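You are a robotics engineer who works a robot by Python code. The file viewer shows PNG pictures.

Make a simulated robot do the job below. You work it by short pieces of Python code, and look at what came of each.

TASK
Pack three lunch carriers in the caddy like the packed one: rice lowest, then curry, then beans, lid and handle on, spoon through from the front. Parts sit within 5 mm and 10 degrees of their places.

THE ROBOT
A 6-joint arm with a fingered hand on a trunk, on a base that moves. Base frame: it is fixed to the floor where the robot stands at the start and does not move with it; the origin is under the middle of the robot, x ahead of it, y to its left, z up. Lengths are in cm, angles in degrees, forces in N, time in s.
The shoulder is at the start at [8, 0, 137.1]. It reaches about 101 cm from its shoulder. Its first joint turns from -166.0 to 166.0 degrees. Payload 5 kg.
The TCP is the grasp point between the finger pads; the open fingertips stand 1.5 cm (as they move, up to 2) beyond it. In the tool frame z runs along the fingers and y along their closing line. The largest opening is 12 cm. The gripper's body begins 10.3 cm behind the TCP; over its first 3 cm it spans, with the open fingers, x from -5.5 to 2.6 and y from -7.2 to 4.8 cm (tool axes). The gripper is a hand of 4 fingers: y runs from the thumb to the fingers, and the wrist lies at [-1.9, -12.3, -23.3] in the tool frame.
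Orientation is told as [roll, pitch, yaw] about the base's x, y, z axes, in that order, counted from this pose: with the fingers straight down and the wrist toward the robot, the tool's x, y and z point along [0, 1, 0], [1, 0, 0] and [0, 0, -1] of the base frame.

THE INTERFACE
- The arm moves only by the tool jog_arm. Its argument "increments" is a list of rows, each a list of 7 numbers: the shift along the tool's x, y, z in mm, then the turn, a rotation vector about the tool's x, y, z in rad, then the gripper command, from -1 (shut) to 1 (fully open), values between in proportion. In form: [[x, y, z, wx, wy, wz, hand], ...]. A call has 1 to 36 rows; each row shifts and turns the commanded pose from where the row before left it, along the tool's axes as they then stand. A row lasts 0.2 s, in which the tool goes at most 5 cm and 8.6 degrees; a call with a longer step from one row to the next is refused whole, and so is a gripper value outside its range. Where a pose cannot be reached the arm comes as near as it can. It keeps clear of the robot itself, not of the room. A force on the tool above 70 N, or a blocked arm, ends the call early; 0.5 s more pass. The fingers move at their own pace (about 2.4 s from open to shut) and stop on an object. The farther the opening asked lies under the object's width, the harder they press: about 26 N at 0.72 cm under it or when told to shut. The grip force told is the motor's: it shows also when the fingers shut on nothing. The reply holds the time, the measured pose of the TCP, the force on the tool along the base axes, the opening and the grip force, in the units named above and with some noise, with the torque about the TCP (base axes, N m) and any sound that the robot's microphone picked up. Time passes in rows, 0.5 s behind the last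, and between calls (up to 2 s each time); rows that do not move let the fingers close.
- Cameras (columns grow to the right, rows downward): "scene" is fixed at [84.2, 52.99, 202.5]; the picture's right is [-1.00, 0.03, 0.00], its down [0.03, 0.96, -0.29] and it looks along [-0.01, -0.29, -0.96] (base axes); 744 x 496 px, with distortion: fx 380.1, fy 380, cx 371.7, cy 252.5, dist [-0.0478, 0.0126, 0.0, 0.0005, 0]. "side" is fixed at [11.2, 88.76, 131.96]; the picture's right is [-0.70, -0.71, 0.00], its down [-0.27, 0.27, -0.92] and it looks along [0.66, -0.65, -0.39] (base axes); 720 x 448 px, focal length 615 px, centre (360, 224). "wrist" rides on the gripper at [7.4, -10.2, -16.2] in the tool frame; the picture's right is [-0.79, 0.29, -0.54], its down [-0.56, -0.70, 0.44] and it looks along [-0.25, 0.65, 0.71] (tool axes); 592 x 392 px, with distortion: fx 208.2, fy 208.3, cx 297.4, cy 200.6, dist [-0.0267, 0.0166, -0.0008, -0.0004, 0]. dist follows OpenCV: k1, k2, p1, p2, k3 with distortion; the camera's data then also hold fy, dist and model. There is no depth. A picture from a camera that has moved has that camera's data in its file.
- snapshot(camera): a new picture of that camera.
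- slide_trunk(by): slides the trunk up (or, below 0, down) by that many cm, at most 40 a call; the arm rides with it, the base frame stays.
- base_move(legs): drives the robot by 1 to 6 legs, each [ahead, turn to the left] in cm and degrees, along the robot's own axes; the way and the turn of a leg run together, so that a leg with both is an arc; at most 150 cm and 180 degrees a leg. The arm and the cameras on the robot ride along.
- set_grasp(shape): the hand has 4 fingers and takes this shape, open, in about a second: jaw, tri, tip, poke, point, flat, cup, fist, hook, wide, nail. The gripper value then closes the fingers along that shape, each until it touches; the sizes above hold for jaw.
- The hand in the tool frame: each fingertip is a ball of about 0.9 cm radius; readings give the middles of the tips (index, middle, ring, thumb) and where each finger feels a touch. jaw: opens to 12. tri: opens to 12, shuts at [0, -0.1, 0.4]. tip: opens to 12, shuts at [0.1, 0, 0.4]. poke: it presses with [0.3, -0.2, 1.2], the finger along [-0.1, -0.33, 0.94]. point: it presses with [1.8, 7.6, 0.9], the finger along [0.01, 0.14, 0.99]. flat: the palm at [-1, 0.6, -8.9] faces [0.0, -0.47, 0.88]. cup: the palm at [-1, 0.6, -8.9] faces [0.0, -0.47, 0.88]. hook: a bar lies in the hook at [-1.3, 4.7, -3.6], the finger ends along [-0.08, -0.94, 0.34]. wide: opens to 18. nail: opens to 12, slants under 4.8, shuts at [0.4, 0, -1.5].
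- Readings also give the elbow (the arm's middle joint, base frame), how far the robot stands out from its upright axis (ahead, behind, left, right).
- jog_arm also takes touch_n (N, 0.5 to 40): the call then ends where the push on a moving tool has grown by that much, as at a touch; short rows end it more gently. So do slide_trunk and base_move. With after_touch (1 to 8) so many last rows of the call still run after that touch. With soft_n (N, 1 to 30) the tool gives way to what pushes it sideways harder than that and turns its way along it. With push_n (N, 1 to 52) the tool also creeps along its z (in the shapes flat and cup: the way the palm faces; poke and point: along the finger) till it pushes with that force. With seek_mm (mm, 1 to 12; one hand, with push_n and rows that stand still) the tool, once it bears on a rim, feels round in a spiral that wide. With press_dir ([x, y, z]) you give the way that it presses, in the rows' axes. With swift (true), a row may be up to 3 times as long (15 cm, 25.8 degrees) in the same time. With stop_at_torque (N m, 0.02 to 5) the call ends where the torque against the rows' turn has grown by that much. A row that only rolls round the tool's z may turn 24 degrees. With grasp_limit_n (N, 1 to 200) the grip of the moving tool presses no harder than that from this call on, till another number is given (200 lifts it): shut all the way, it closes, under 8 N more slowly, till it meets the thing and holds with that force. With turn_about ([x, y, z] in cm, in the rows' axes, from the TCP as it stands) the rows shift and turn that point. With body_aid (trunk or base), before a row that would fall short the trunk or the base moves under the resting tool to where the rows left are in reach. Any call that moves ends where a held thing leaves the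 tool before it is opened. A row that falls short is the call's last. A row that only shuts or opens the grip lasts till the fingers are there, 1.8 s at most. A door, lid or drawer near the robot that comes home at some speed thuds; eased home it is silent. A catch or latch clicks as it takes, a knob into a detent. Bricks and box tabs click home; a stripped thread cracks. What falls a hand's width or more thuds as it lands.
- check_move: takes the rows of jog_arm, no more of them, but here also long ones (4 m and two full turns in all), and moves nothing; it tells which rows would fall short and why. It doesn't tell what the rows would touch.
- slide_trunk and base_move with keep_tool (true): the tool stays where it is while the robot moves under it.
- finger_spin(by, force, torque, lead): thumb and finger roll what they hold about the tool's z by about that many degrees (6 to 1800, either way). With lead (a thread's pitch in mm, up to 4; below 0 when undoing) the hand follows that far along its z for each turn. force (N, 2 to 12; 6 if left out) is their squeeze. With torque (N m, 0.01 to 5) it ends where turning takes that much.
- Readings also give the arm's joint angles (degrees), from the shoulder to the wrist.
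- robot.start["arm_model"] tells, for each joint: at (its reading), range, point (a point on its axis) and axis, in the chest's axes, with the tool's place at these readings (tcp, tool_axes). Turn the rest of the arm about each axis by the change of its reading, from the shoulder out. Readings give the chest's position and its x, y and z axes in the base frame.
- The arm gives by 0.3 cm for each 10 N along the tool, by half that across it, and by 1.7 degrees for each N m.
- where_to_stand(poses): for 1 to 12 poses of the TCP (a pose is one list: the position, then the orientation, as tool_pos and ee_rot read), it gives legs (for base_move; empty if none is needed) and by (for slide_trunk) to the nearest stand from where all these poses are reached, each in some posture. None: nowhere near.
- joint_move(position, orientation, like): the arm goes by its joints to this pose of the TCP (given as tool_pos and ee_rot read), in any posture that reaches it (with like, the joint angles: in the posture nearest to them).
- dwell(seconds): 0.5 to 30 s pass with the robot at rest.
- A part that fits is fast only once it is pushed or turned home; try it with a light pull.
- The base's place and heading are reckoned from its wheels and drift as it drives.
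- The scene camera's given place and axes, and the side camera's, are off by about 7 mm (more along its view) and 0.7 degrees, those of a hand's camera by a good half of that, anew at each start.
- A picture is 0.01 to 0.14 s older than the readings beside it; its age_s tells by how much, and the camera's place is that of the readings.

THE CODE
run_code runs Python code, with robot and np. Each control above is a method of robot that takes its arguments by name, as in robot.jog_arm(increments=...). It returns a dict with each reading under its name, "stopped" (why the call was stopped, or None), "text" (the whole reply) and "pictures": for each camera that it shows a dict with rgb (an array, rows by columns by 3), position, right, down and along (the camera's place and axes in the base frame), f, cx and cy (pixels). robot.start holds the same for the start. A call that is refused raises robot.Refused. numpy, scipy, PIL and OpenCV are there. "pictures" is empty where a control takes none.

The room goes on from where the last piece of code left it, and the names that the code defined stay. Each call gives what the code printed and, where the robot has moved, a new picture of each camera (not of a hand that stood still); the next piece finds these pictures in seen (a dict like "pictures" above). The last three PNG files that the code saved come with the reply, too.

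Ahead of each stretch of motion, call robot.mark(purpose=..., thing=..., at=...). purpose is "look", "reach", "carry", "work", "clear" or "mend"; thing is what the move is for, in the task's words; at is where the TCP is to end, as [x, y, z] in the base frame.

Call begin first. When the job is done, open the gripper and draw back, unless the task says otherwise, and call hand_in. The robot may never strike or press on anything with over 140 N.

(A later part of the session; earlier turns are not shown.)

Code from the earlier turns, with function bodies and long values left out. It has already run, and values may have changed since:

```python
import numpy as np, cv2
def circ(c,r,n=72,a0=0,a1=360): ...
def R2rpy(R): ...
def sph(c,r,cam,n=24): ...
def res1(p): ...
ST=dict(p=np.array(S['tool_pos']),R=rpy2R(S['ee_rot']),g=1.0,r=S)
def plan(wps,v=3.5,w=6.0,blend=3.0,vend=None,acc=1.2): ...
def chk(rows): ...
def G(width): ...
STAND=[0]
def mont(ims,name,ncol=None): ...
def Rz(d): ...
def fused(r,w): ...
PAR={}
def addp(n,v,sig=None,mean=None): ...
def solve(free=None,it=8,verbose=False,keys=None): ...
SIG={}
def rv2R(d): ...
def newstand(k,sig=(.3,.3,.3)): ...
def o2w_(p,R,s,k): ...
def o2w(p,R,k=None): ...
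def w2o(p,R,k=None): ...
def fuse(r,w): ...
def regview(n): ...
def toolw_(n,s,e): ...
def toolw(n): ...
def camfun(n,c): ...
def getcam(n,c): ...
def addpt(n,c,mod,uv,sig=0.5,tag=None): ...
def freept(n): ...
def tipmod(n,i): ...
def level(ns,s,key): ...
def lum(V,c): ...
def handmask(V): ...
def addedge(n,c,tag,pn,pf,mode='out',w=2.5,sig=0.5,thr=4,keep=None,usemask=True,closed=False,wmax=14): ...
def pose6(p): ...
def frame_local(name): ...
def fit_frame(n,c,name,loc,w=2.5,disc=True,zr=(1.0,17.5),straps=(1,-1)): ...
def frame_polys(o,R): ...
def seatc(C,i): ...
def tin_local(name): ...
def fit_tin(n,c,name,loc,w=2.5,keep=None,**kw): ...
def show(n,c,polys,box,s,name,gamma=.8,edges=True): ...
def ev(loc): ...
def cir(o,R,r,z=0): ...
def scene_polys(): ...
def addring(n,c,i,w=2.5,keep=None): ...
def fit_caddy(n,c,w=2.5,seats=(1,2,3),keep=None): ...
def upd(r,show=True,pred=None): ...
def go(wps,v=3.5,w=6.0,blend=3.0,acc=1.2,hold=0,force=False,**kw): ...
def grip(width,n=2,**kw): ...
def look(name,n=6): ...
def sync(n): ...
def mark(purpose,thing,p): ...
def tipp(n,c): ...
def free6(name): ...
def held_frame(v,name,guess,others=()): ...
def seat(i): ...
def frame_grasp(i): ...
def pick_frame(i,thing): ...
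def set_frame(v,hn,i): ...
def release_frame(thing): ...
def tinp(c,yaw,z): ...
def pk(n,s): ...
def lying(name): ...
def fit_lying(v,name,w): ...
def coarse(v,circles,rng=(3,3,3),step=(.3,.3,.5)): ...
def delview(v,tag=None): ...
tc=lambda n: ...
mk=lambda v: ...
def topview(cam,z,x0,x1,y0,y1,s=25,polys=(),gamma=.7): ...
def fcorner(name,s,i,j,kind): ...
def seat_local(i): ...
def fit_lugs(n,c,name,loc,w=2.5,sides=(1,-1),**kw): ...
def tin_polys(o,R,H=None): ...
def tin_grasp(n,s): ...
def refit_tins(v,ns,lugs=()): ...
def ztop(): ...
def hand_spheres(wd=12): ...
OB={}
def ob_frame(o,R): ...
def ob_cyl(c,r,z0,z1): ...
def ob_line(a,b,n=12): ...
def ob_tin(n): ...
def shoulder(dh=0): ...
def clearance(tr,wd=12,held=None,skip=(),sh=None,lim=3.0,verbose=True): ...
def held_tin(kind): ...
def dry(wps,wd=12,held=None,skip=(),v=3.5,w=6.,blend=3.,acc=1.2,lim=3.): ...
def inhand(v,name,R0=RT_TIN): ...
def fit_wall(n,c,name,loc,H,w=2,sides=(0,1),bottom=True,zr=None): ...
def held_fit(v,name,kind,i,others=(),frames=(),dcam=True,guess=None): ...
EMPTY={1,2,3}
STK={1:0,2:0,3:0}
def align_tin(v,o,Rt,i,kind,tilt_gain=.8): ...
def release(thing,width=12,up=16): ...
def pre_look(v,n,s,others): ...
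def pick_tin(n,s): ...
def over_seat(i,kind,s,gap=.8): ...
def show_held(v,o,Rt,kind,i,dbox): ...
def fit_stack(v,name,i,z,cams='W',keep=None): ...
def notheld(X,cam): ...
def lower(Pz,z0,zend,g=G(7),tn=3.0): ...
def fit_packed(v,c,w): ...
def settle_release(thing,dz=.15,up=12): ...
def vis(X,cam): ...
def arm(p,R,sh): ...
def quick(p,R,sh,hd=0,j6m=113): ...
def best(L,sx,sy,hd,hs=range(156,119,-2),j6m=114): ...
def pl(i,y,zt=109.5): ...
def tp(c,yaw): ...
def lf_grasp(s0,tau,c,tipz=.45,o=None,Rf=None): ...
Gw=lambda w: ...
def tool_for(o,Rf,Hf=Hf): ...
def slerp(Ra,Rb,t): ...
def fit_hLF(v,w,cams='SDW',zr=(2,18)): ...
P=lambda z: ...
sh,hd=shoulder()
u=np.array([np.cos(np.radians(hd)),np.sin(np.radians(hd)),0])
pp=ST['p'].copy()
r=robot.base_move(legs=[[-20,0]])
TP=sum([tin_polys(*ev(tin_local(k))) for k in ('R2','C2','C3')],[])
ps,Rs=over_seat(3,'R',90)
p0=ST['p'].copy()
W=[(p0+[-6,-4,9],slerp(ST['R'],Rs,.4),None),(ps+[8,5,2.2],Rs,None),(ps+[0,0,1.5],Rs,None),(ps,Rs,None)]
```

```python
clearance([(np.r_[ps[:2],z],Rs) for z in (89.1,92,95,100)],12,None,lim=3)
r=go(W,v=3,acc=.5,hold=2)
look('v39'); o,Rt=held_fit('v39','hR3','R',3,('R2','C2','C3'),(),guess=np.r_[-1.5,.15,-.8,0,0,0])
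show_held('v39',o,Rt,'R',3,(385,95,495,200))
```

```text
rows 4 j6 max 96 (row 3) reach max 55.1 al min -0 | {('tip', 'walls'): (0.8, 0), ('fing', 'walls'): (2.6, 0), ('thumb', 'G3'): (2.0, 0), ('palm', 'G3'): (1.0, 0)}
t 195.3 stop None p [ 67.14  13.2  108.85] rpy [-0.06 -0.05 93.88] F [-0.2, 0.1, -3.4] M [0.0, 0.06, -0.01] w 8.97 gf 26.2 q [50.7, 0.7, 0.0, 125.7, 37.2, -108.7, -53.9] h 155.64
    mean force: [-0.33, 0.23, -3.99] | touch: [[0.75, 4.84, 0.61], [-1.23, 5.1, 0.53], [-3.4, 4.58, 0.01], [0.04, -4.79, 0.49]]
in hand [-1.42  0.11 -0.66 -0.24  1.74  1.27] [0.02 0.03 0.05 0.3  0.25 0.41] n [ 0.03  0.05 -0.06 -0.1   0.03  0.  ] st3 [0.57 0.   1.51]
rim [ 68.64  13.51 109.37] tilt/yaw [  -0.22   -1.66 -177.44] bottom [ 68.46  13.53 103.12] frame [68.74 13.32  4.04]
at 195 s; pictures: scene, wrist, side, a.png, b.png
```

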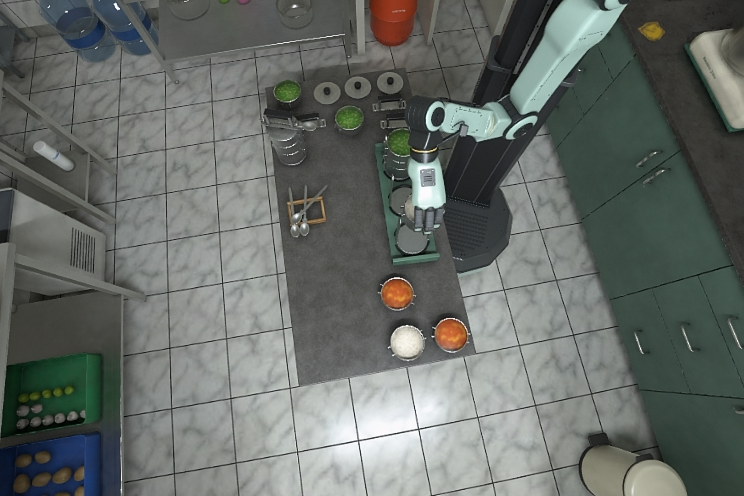

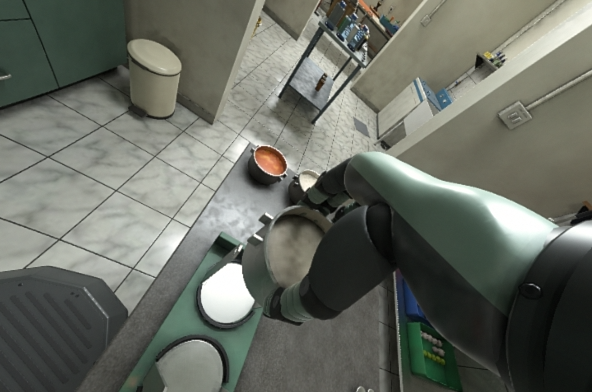

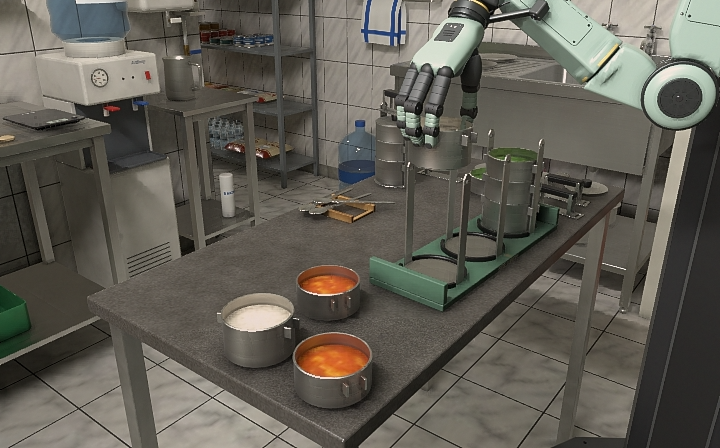

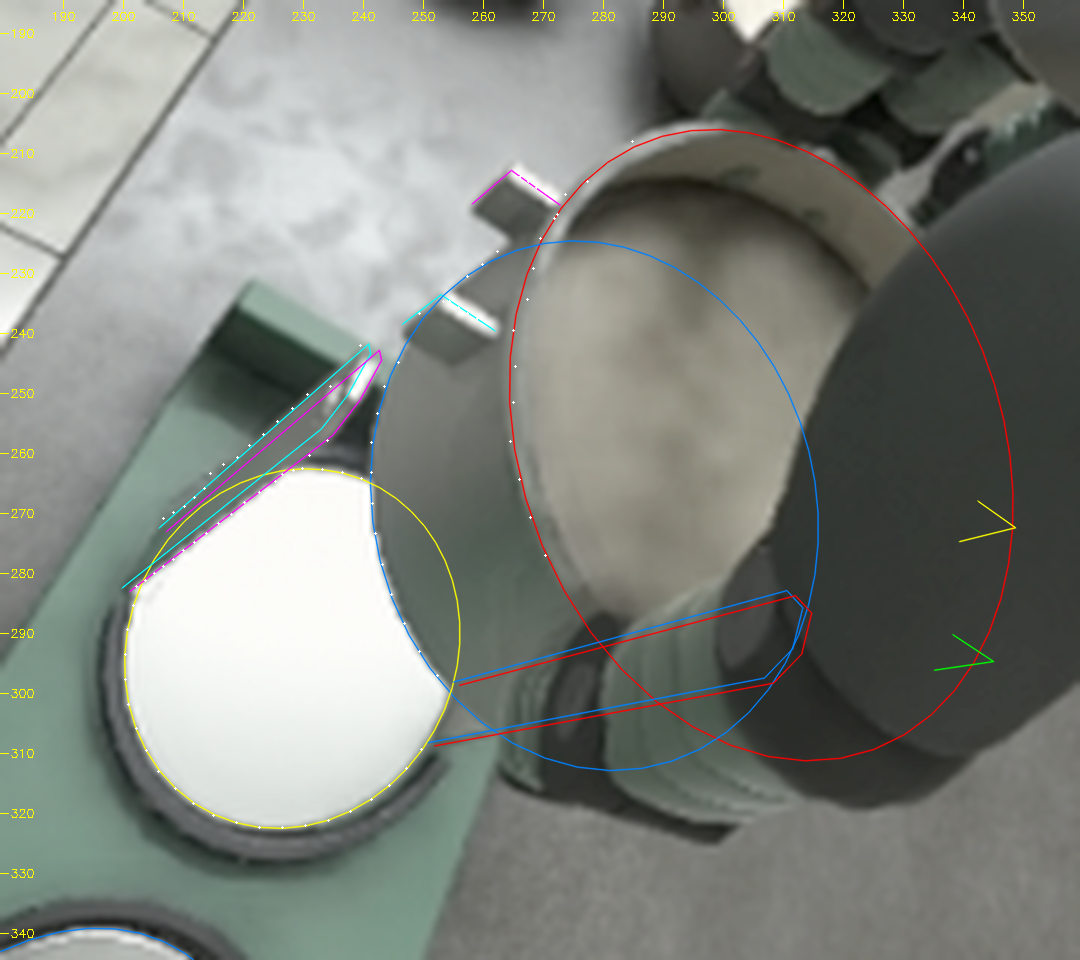

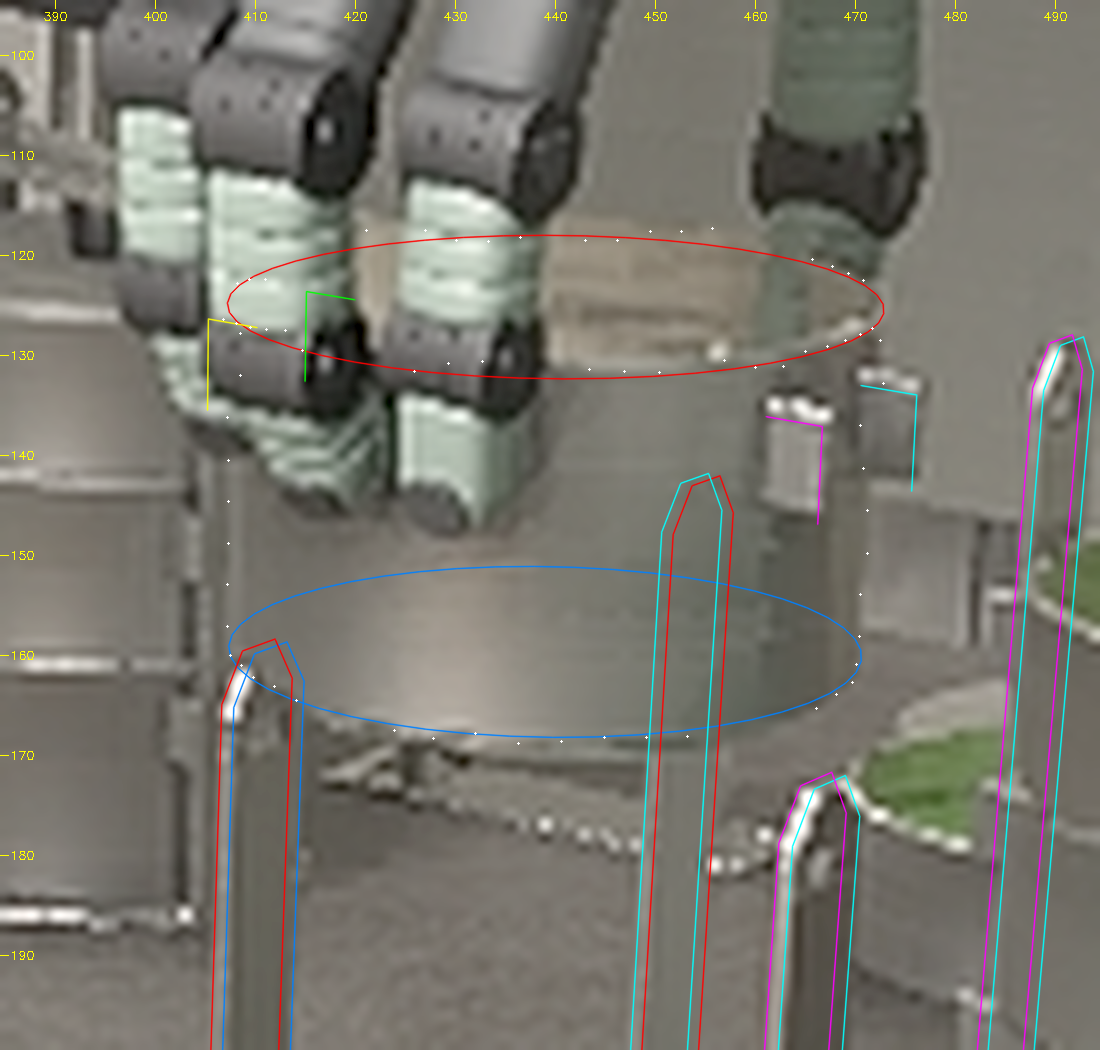

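```python
Pz=align_tin('v39',o,Rt,3,'R',.8)
print(Pz(o[2])[0]-ST['p'],R2rpy(Pz(0)[1]))
z=lower(Pz,o[2]+.1,89.2)
print(ST['r']['fingertips'])
```

```text
[ 0.14 -0.23 -0.03] [-1.4   0.21 95.3 ]
Traceback (most recent call last):
  File "code88", line 3, in <module>
    z=lower(Pz,o[2]+.1,89.2)
  File "code54", line 12, in lower
    r=go([(*Pz(z0-.1),g),(*Pz(zend),g)],v=.55,blend=.15,touch_n=tn); z=ST['p'][2]-Pz(0)[0][2]; print('rim z',z); return z
  File "code21", line 46, in go
    assert len(rows)<=36,len(rows)
           ^^^^^^^^^^^^^
AssertionError: 38
at 195 s; pictures: none, as the robot has not moved
```

```python
def lower(Pz,z0,zend,g=G(7),tn=3.0,v=.62):
    r=go([(*Pz(z0-.1),g),(*Pz(zend),g)],v=v,blend=.15,touch_n=tn); z=ST['p'][2]-Pz(0)[0][2]; print('rim z',z); return z
z=lower(Pz,o[2]+.1,89.2)
print(ST['r']['fingertips'])
```

```text
t 204.0 stop stopped in row 34: the force on the tool changed by as much as was asked; the commanded pose now lies on the row's line, as far along as the tool got p [67.37 12.9  89.09] rpy [-1.25  0.18 95.48] F [0.6, 0.6, -2.0] M [-0.02, 0.07, 0.03] w 8.93 gf 26.0 q [51.1, -5.6, 0.0, 98.3, 35.2, -81.6, -76.1] h 155.64
    touch: [[0.66, 4.8, 0.54], [-1.23, 5.17, 0.49], [-3.41, 4.55, 0.06], [-0.12, -4.77, 0.52]] | stopped in row 34: the force on the tool changed by as much as was asked; the commanded pose now lies on the row's line, as far along as the tool got
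rim z 89.78719168817724
[[0.84, 5.35, 0.5], [-1.45, 5.81, 0.47], [-3.64, 5.27, -0.01], [0.06, -5.3, 0.36]]
at 204 s; pictures: scene, wrist, side
```

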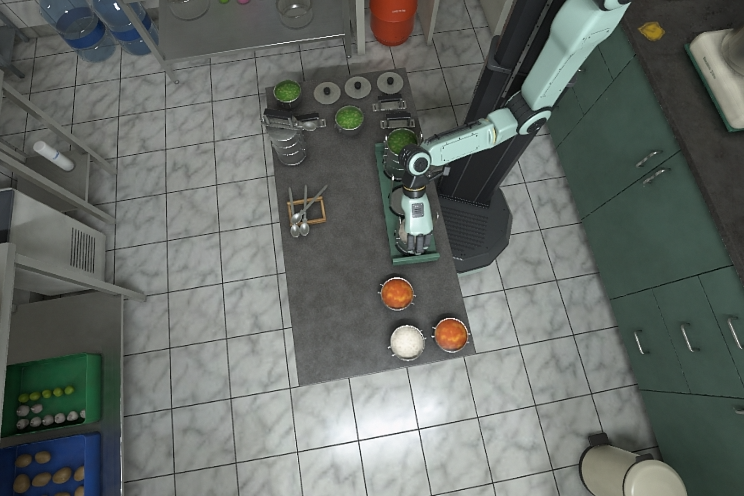

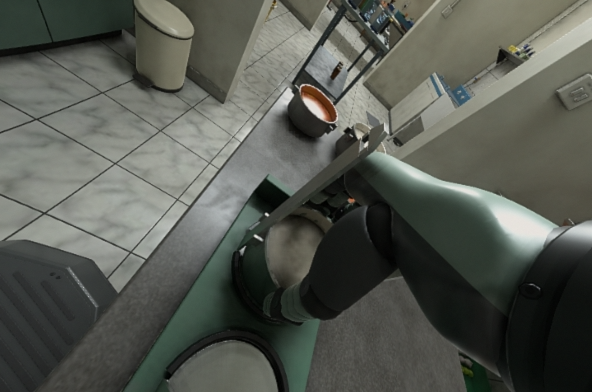

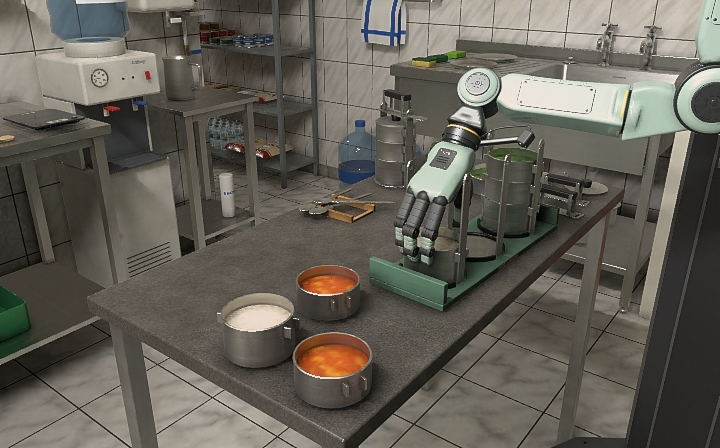

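```python
free=release('rice tin',12,10)
look('v40'); EMPTY.discard(3); STK[3]=6.9
fit_stack('v40','sR3',3,89.93,'WD',vis)
OB['S3']=ob_cyl(*[np.r_[PAR['G3'][:2],83.5],5.1,6.45]) if False else None
GP=frame_polys(*ev(seat_local(3)))
show('v40','W',GP+[circ(PAR['sR3'],5.08,49,0,367.5)],(200,110,400,340),5,'a.png',gamma=.7);
```

```text
t 205.8 stop None p [67.35 12.9  89.09] rpy [-1.31  0.14 95.49] F [-0.5, 0.2, 0.6] M [-0.01, -0.04, -0.03] w 11.82 gf 0.0 q [51.1, -5.7, 0.0, 98.3, 35.3, -81.5, -76.2] h 155.64
    mean force: [0.19, 0.04, -0.75]
   tips [[0.82, 6.78, 0.43], [-1.4, 6.9, 0.57], [-3.63, 6.96, 0.08], [0.17, -6.86, 0.22]]
   free True
sR3 [68.91 13.05 89.8 ] [0.04 0.04 0.04] frame [68.74 13.32  4.04]
at 206 s; pictures: scene, wrist, side, a.png
```

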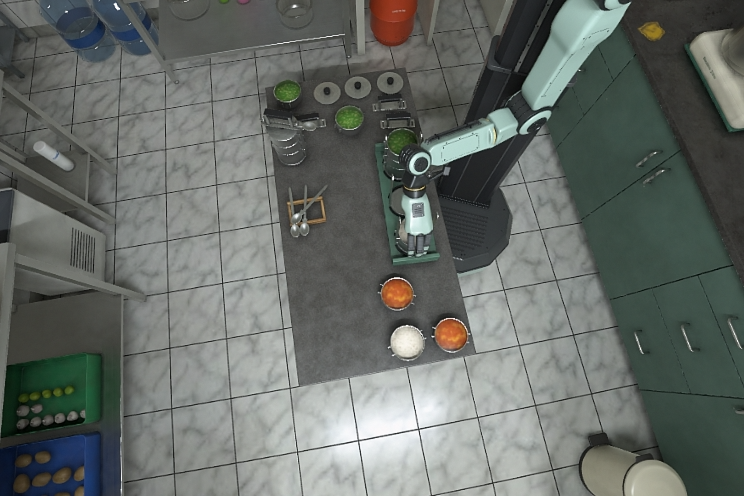

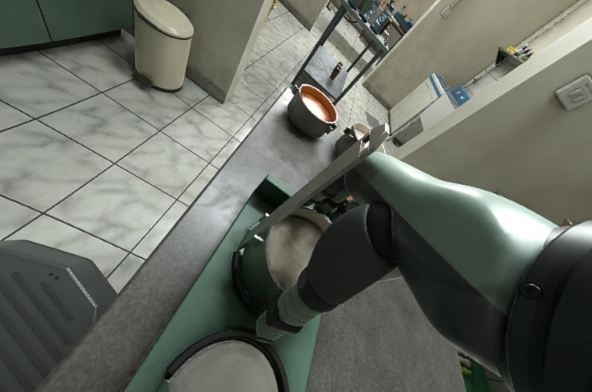

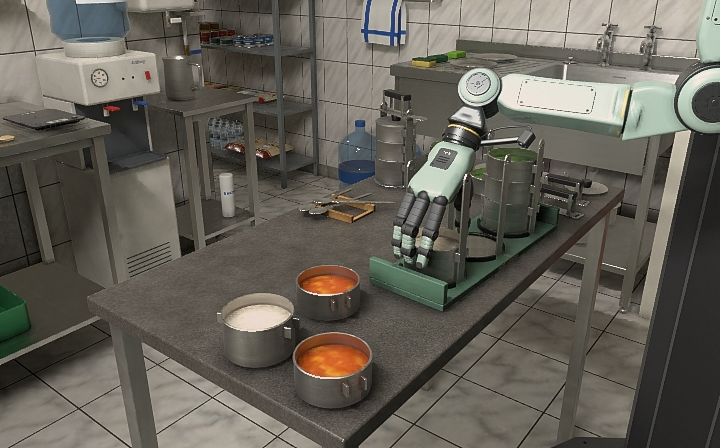

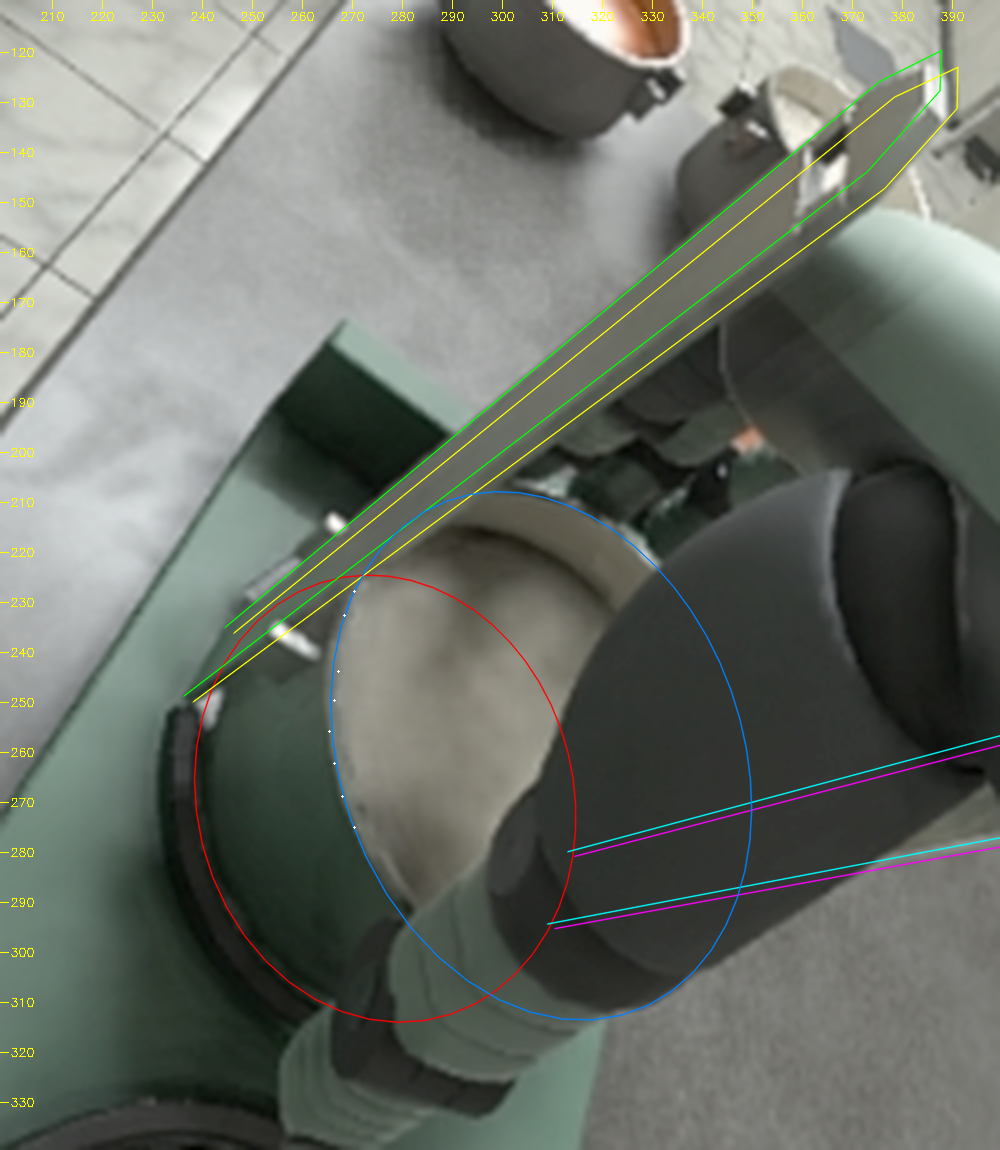

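```python
OB['S3']=ob_cyl(PAR['G3'],5.1,83.5,89.93)
p0,R0=ST['p'].copy(),ST['R'].copy(); pg,Rg=tin_grasp('R2',90); sh,hd=shoulder(); print(pg,R2rpy(Rg),sh,hd)
for h in (152,150,148,146): print(h,quick(pg,Rg,sh*[1,1,0]+[0,0,h-.2],hd))
W=[(p0+[0,0,4],R0,1),(p0+[-.3,4,9.5],R0,1),(p0+[-1,20,11],R0,1),(pg+[0,0,11.5],Rg,1)]
tr=dry(W,12,v=3.5,blend=2.5)
sh2=sh+[0,0,-7]; clearance([(pg+[0,0,z],Rg) for z in (4.5,2,0)],12,None,('R2',),sh=sh2);
```

```text
[71.87 46.13 87.3 ] [  0.     0.   114.24] [ 38.29 -11.83 155.64] 72.7390543860837
152 None
150 (np.float64(64.11316209978378), np.float64(47.652817144900894), np.float64(73.68688393281187), np.float64(122.24988988596398))
148 (np.float64(68.3287172345939), np.float64(45.75236677435127), np.float64(72.64252731313921), np.float64(119.26262024328301))
146 (np.float64(71.92982148213306), np.float64(44.62154884488367), np.float64(71.63879315812535), np.float64(116.68999829286017))
rows 15 j6 max 90 (row 3) reach max 70.8 al min -0 | {('tip', 'walls'): (1.5, 0), ('fing', 'G3'): (2.8, 0), ('thumb', 'G3'): (2.2, 0), ('palm', 'G3'): (0.9, 0), ('tip', 'S3'): (0.8, 0), ('fing', 'S3'): (0.9, 0), ('thumb', 'S3'): (1.4, 0)}
   every row is in reach
rows 3 j6 max 75 (row 0) reach max 73.1 al min 44 | {('tip', 'C2'): (1.8, 2), ('thumb', 'C2'): (2.9, 2)}
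at 206 s; pictures: scene, wrist, side
```

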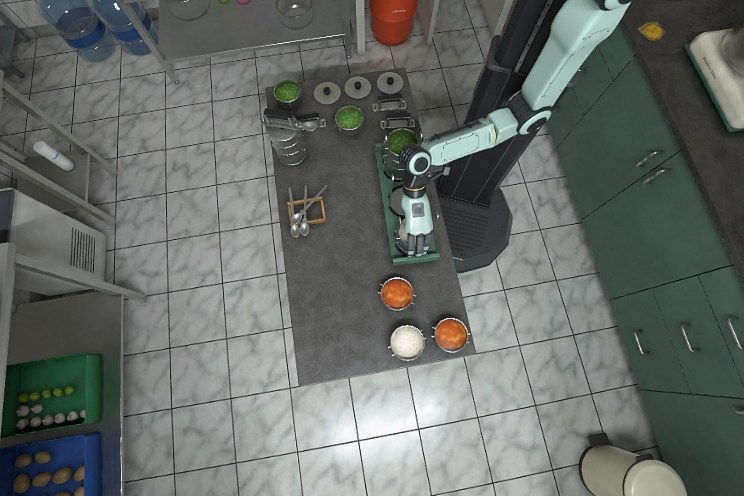

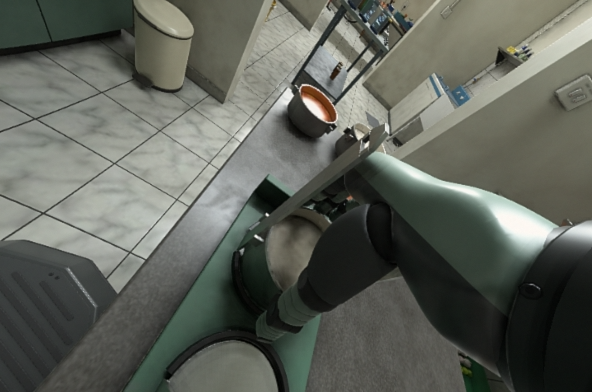

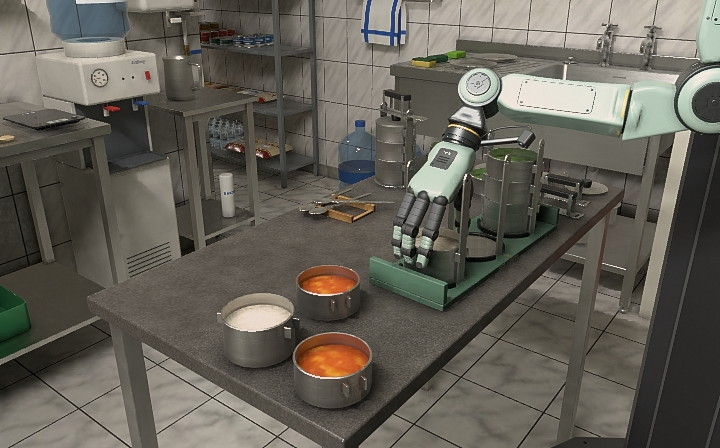

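```python
W[-1]=(pg+[0,0,12],Rg,1)
mark('reach','rice tin',pg)
r=go(W,v=3.5,blend=2.5)
pp=ST['p'].copy(); r=robot.slide_trunk(by=-7.5); upd(r,pred=(pp+[0,0,-7.5],ST['R']))
pre_look('v41','R2',90,('C3',))
for w in (2.5,1.3):
    for c in 'SD': fit_tin('v41',c,'sR3',(['sR3'],lambda a:(a,np.eye(3))),w)
    solve(['sR3'],it=3)
print(PAR['sR3'])
show('v41','D',frame_polys(*ev(seat_local(3)))+[circ(PAR['sR3'],5.08,49,0,367.5)],(380,150,530,300),6,'b.png',gamma=.7);
```

```text
t 209.3 stop None p [71.91 46.18 99.27] rpy [ -0.07   0.1  114.09] F [0.9, 0.6, -0.2] M [0.03, 0.05, -0.04] w 11.82 gf 0.0 q [23.1, 38.3, 0.0, 52.3, 33.8, -75.3, -68.6] h 155.64
t 210.7 stop None p [71.98 46.22 91.8 ] rpy [ -0.13   0.12 114.25] F [-0.8, -0.2, -0.7] M [0.0, 0.0, -0.01] w 11.82 gf 0.0 q [23.1, 38.5, 0.0, 52.0, 34.0, -75.5, -69.1] h 148.18
R2 [72.95 46.96 24.28] n [-0.04 -0.06  0.06 -0.03  0.02  0.1 ] st [ 0.58 -0.01  1.53] at [72.  46.2 91.9] goal [71.85 46.14 87.3 ]
[68.9  13.09 89.79]
at 211 s; pictures: scene, wrist, side, a.png, b.png
```

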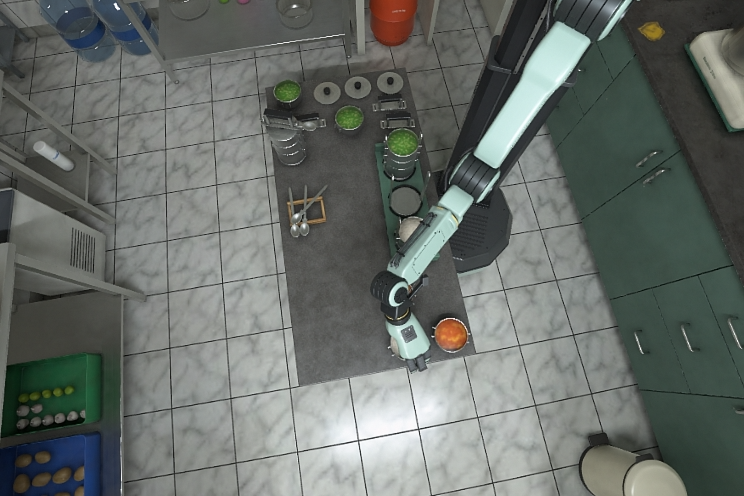

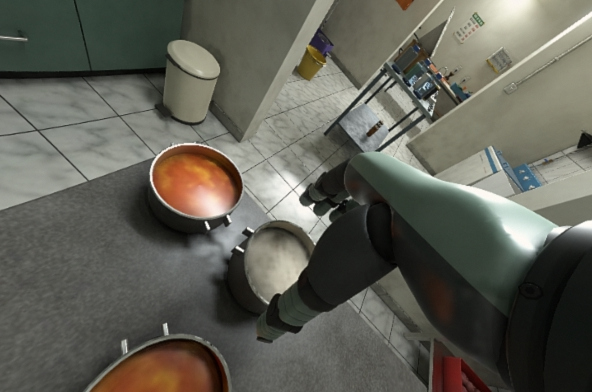

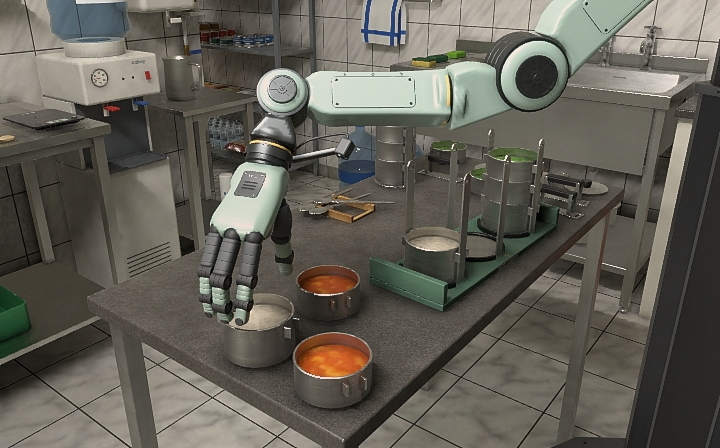

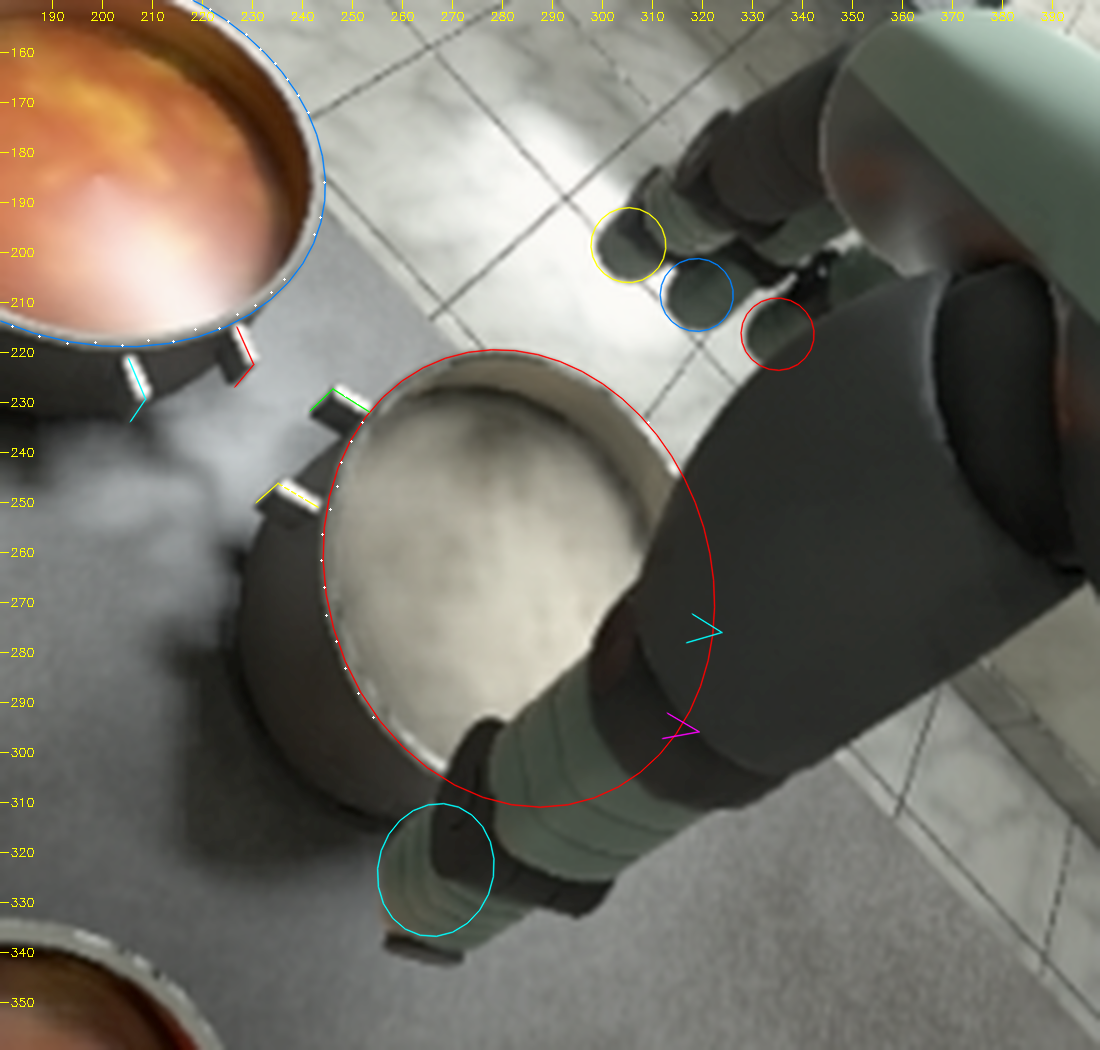

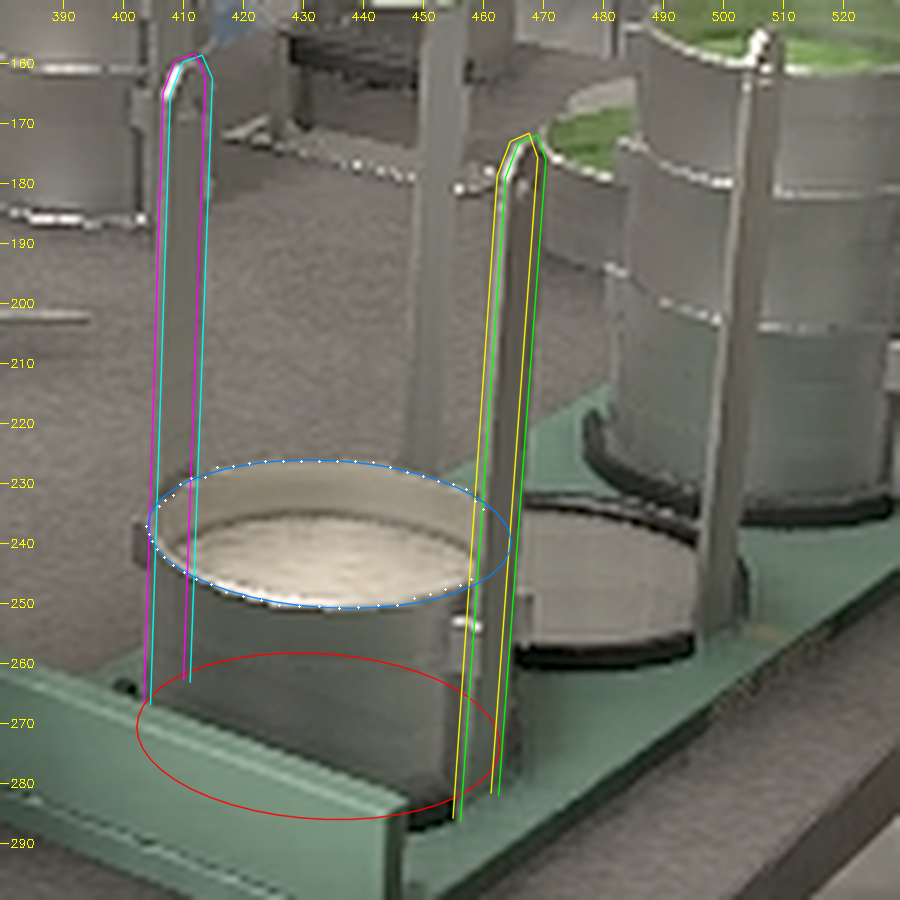

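```python
pick_tin('R2',90)
sh,hd=shoulder(); u=np.array([np.cos(np.radians(hd)),np.sin(np.radians(hd)),0])
for back in (10,12,13,14,16):
    s=sh-back*u; print(back,s[:2],'seat2',best(pl(2,93.4,110.5),s[0],s[1],hd,hs=[156]),'seat3',best(pl(3,94,110.5),s[0],s[1],hd,hs=[156]),'| C2',best(pk('C2',90),s[0],s[1],hd),'| C3',best(pk('C3',90),s[0],s[1],hd),'| B2',best(pk('B2',-90),s[0],s[1],hd),best(pk('B2',90),s[0],s[1],hd),'| B3',best(pk('B3',-90),s[0],s[1],hd))
```

```text
t 213.1 stop None p [71.83 46.18 87.27] rpy [ -0.06   0.07 114.07] F [-0.7, 0.4, -0.1] M [-0.06, 0.03, 0.01] w 11.82 gf 0.1 q [23.0, 40.0, 0.0, 41.5, 35.5, -67.8, -73.9] h 148.18
t 214.8 stop None p [71.83 46.21 87.28] rpy [ -0.13   0.02 114.  ] F [0.0, 1.1, 0.7] M [0.16, 0.05, 0.01] w 9.68 gf 13.7 q [23.0, 40.0, 0.0, 41.5, 35.8, -67.7, -74.1] h 148.18
    mean force: [-0.09, 0.49, 0.08] | touch: [[0.69, 4.39, 0.56], [-1.3, 4.81, 0.45], [-3.4, 4.31, 0.01], [-0.01, -5.08, -0.27]]
   tips [[0.79, 5.08, 0.45], [-1.35, 5.43, 0.46], [-3.61, 5.05, 0.08], [-0.02, -5.95, 0.49]]
Traceback (most recent call last):
  File "code93", line 1, in <module>
    pick_tin('R2',90)
    ~~~~~~~~^^^^^^^^^
  File "code53", line 6, in pick_tin
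    r=grip(7,3,grasp_limit_n=26); assert r['gripper_force']>15 and 'touch: [[' in r['text']; OB.pop(n)
                                         ^^^^^^^^^^^^^^^^^^^^^^^^^^^^^^^^^^^^^^^^^^^^^^^^^^
AssertionError
at 215 s; pictures: scene, wrist, side
```

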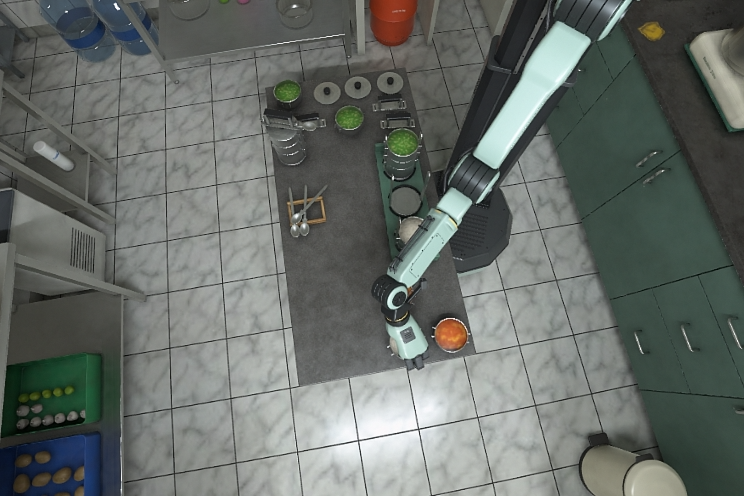

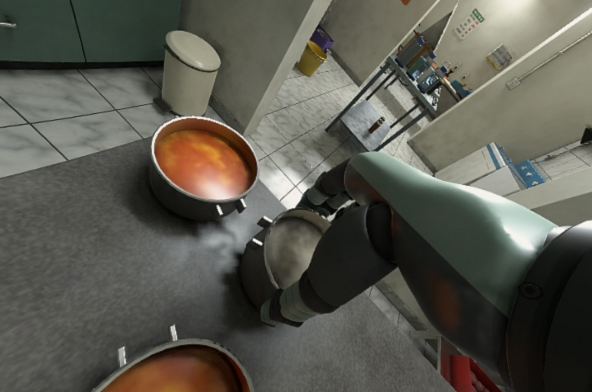

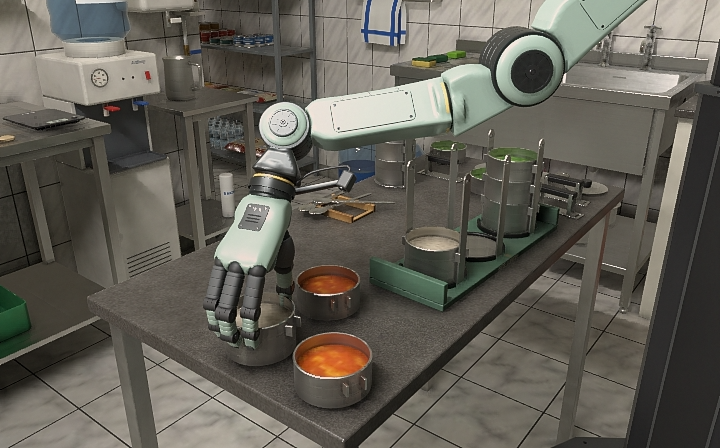

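```python
r=grip(7,3,grasp_limit_n=26); OB.pop('R2',None)
sh,hd=shoulder(); u=np.array([np.cos(np.radians(hd)),np.sin(np.radians(hd)),0])
for back in (10,12,13,14,16):
    s=sh-back*u; print(back,s[:2],'seat2',best(pl(2,93.4,110.5),s[0],s[1],hd,hs=[156]),'seat3',best(pl(3,94,110.5),s[0],s[1],hd,hs=[156]),'| C2',best(pk('C2',90),s[0],s[1],hd),'| C3',best(pk('C3',90),s[0],s[1],hd),'| B2',best(pk('B2',-90),s[0],s[1],hd),best(pk('B2',90),s[0],s[1],hd),'| B3',best(pk('B3',-90),s[0],s[1],hd))
```

```text
t 215.9 stop None p [71.82 46.21 87.27] rpy [ -0.15   0.01 113.96] F [0.4, -0.8, 0.0] M [0.13, 0.0, -0.03] w 9.59 gf 23.1 q [23.0, 39.9, 0.0, 41.6, 35.7, -67.7, -74.1] h 148.18
    mean force: [-0.17, 0.33, 0.06] | touch: [[0.79, 4.33, 0.48], [-1.36, 4.74, 0.54], [-3.34, 4.34, 0.07], [-0.08, -5.11, -0.01]]
   tips [[0.86, 5.08, 0.5], [-1.47, 5.41, 0.52], [-3.61, 5.05, 0.08], [-0.05, -5.8, 0.5]]
10 [ 35.48 -21.25] seat2 None seat3 h156 j6 104 d60 al10 | C2 h156 j6 47 d72 al32 | C3 h152 j6 48 d72 al38 | B2 h156 j6 67 d65 al15 None | B3 h138 j6 58 d73 al53
12 [ 34.89 -23.16] seat2 h156 j6 113 d58 al6 seat3 h156 j6 103 d61 al13 | C2 h156 j6 44 d73 al36 | C3 h150 j6 48 d73 al41 | B2 h156 j6 68 d65 al16 None | B3 h138 j6 58 d73 al52
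13 [ 34.59 -24.11] seat2 h156 j6 112 d58 al6 seat3 h156 j6 102 d62 al14 | C2 h154 j6 47 d73 al37 | C3 h148 j6 51 d73 al43 | B2 h156 j6 68 d66 al17 None | B3 h138 j6 58 d73 al52
14 [ 34.3  -25.07] seat2 h156 j6 111 d59 al7 seat3 h156 j6 101 d62 al15 | C2 h152 j6 50 d72 al38 | C3 h146 j6 53 d72 al44 | B2 h156 j6 69 d66 al17 None | B3 h138 j6 58 d73 al52
16 [ 33.7  -26.98] seat2 h156 j6 110 d59 al9 seat3 h156 j6 100 d63 al17 | C2 h150 j6 50 d73 al41 | C3 h144 j6 53 d73 al48 | B2 h156 j6 70 d66 al18 None | B3 h138 j6 58 d73 al53
at 216 s; pictures: scene, wrist, side
```

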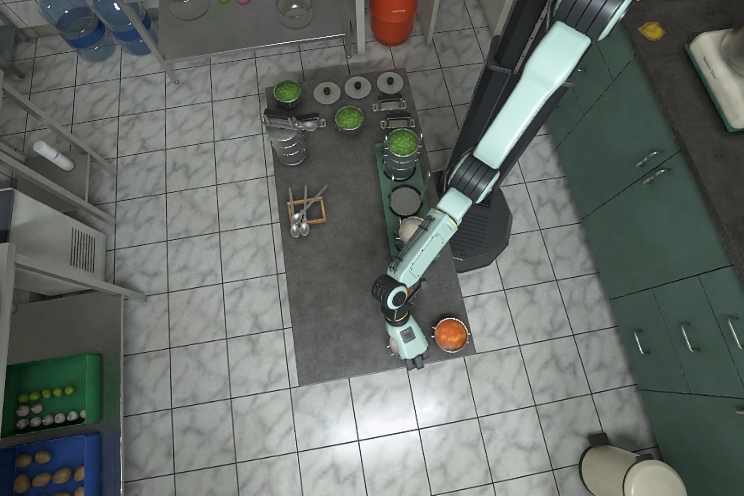

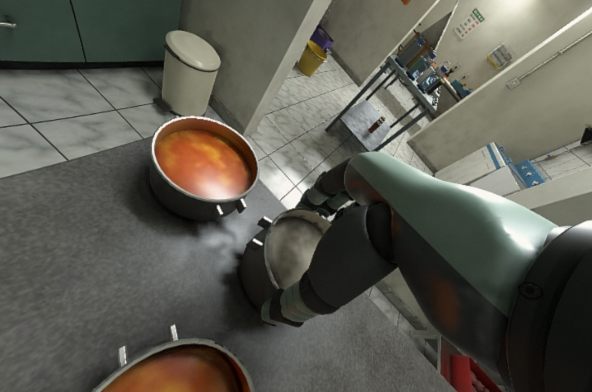

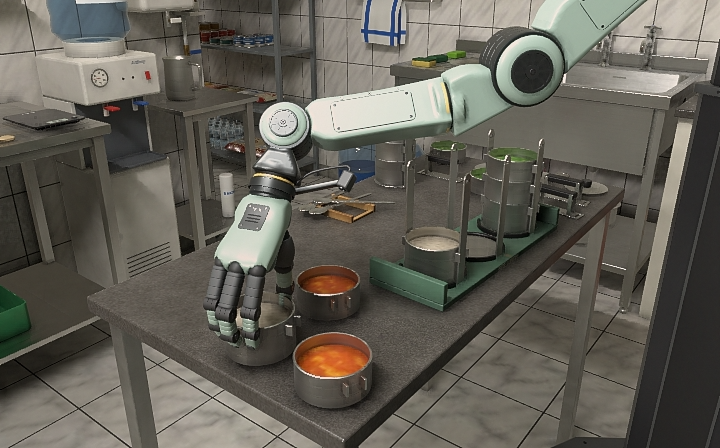

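```python
ps,Rs=over_seat(2,'R',90)
mark('carry','rice tin',np.r_[ps[:2],89.2])
pp=ST['p'].copy(); r=robot.slide_trunk(by=7.8); upd(r,pred=(pp+[0,0,7.8],ST['R']))
r=robot.base_move(legs=[[-12,0]]); STAND[0]=4; ST['r']=r; newstand(4); upd(r)
print(r['fingertips'],r['robot x, y, heading'])
look('v42')
TP=sum([tin_polys(*ev(tin_local(k))) for k in ('C3',)],[])+frame_polys(*ev(seat_local(3)))+[circ(PAR['sR3'],5.08,49,0,367.5)]
show('v42','W',TP+tipp('v42','W'),(0,0,400,392),3,'a.png');
```

```text
t 217.4 stop None p [71.85 46.21 95.01] rpy [ -0.09   0.1  113.94] F [-0.6, 0.3, -3.5] M [-0.01, 0.09, 0.02] w 9.38 gf 26.1 q [23.0, 40.0, 0.0, 41.3, 35.6, -67.7, -74.0] h 155.92
    touch: [[0.59, 4.45, 0.53], [-1.23, 4.7, 0.46], [-3.38, 4.18, 0.02], [-0.14, -5.15, 0.21]]
t 218.8 stop None p [68.58 35.08 94.72] rpy [  0.14   0.13 113.87] F [0.9, 0.6, -3.2] M [-0.04, 0.06, 0.05] w 9.38 gf 26.1 q [23.1, 40.2, 0.0, 41.0, 35.9, -67.6, -74.3] h 155.85
    touch: [[0.71, 4.35, 0.47], [-1.33, 4.76, 0.39], [-3.34, 4.24, 0.02], [-0.12, -5.04, 0.1]]
[[0.82, 4.82, 0.53], [-1.47, 5.41, 0.52], [-3.63, 4.94, 0.04], [-0.02, -5.82, 0.32]] [31.78, -30.31, 71.1]
at 219 s; pictures: scene, wrist, side, a.png
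```

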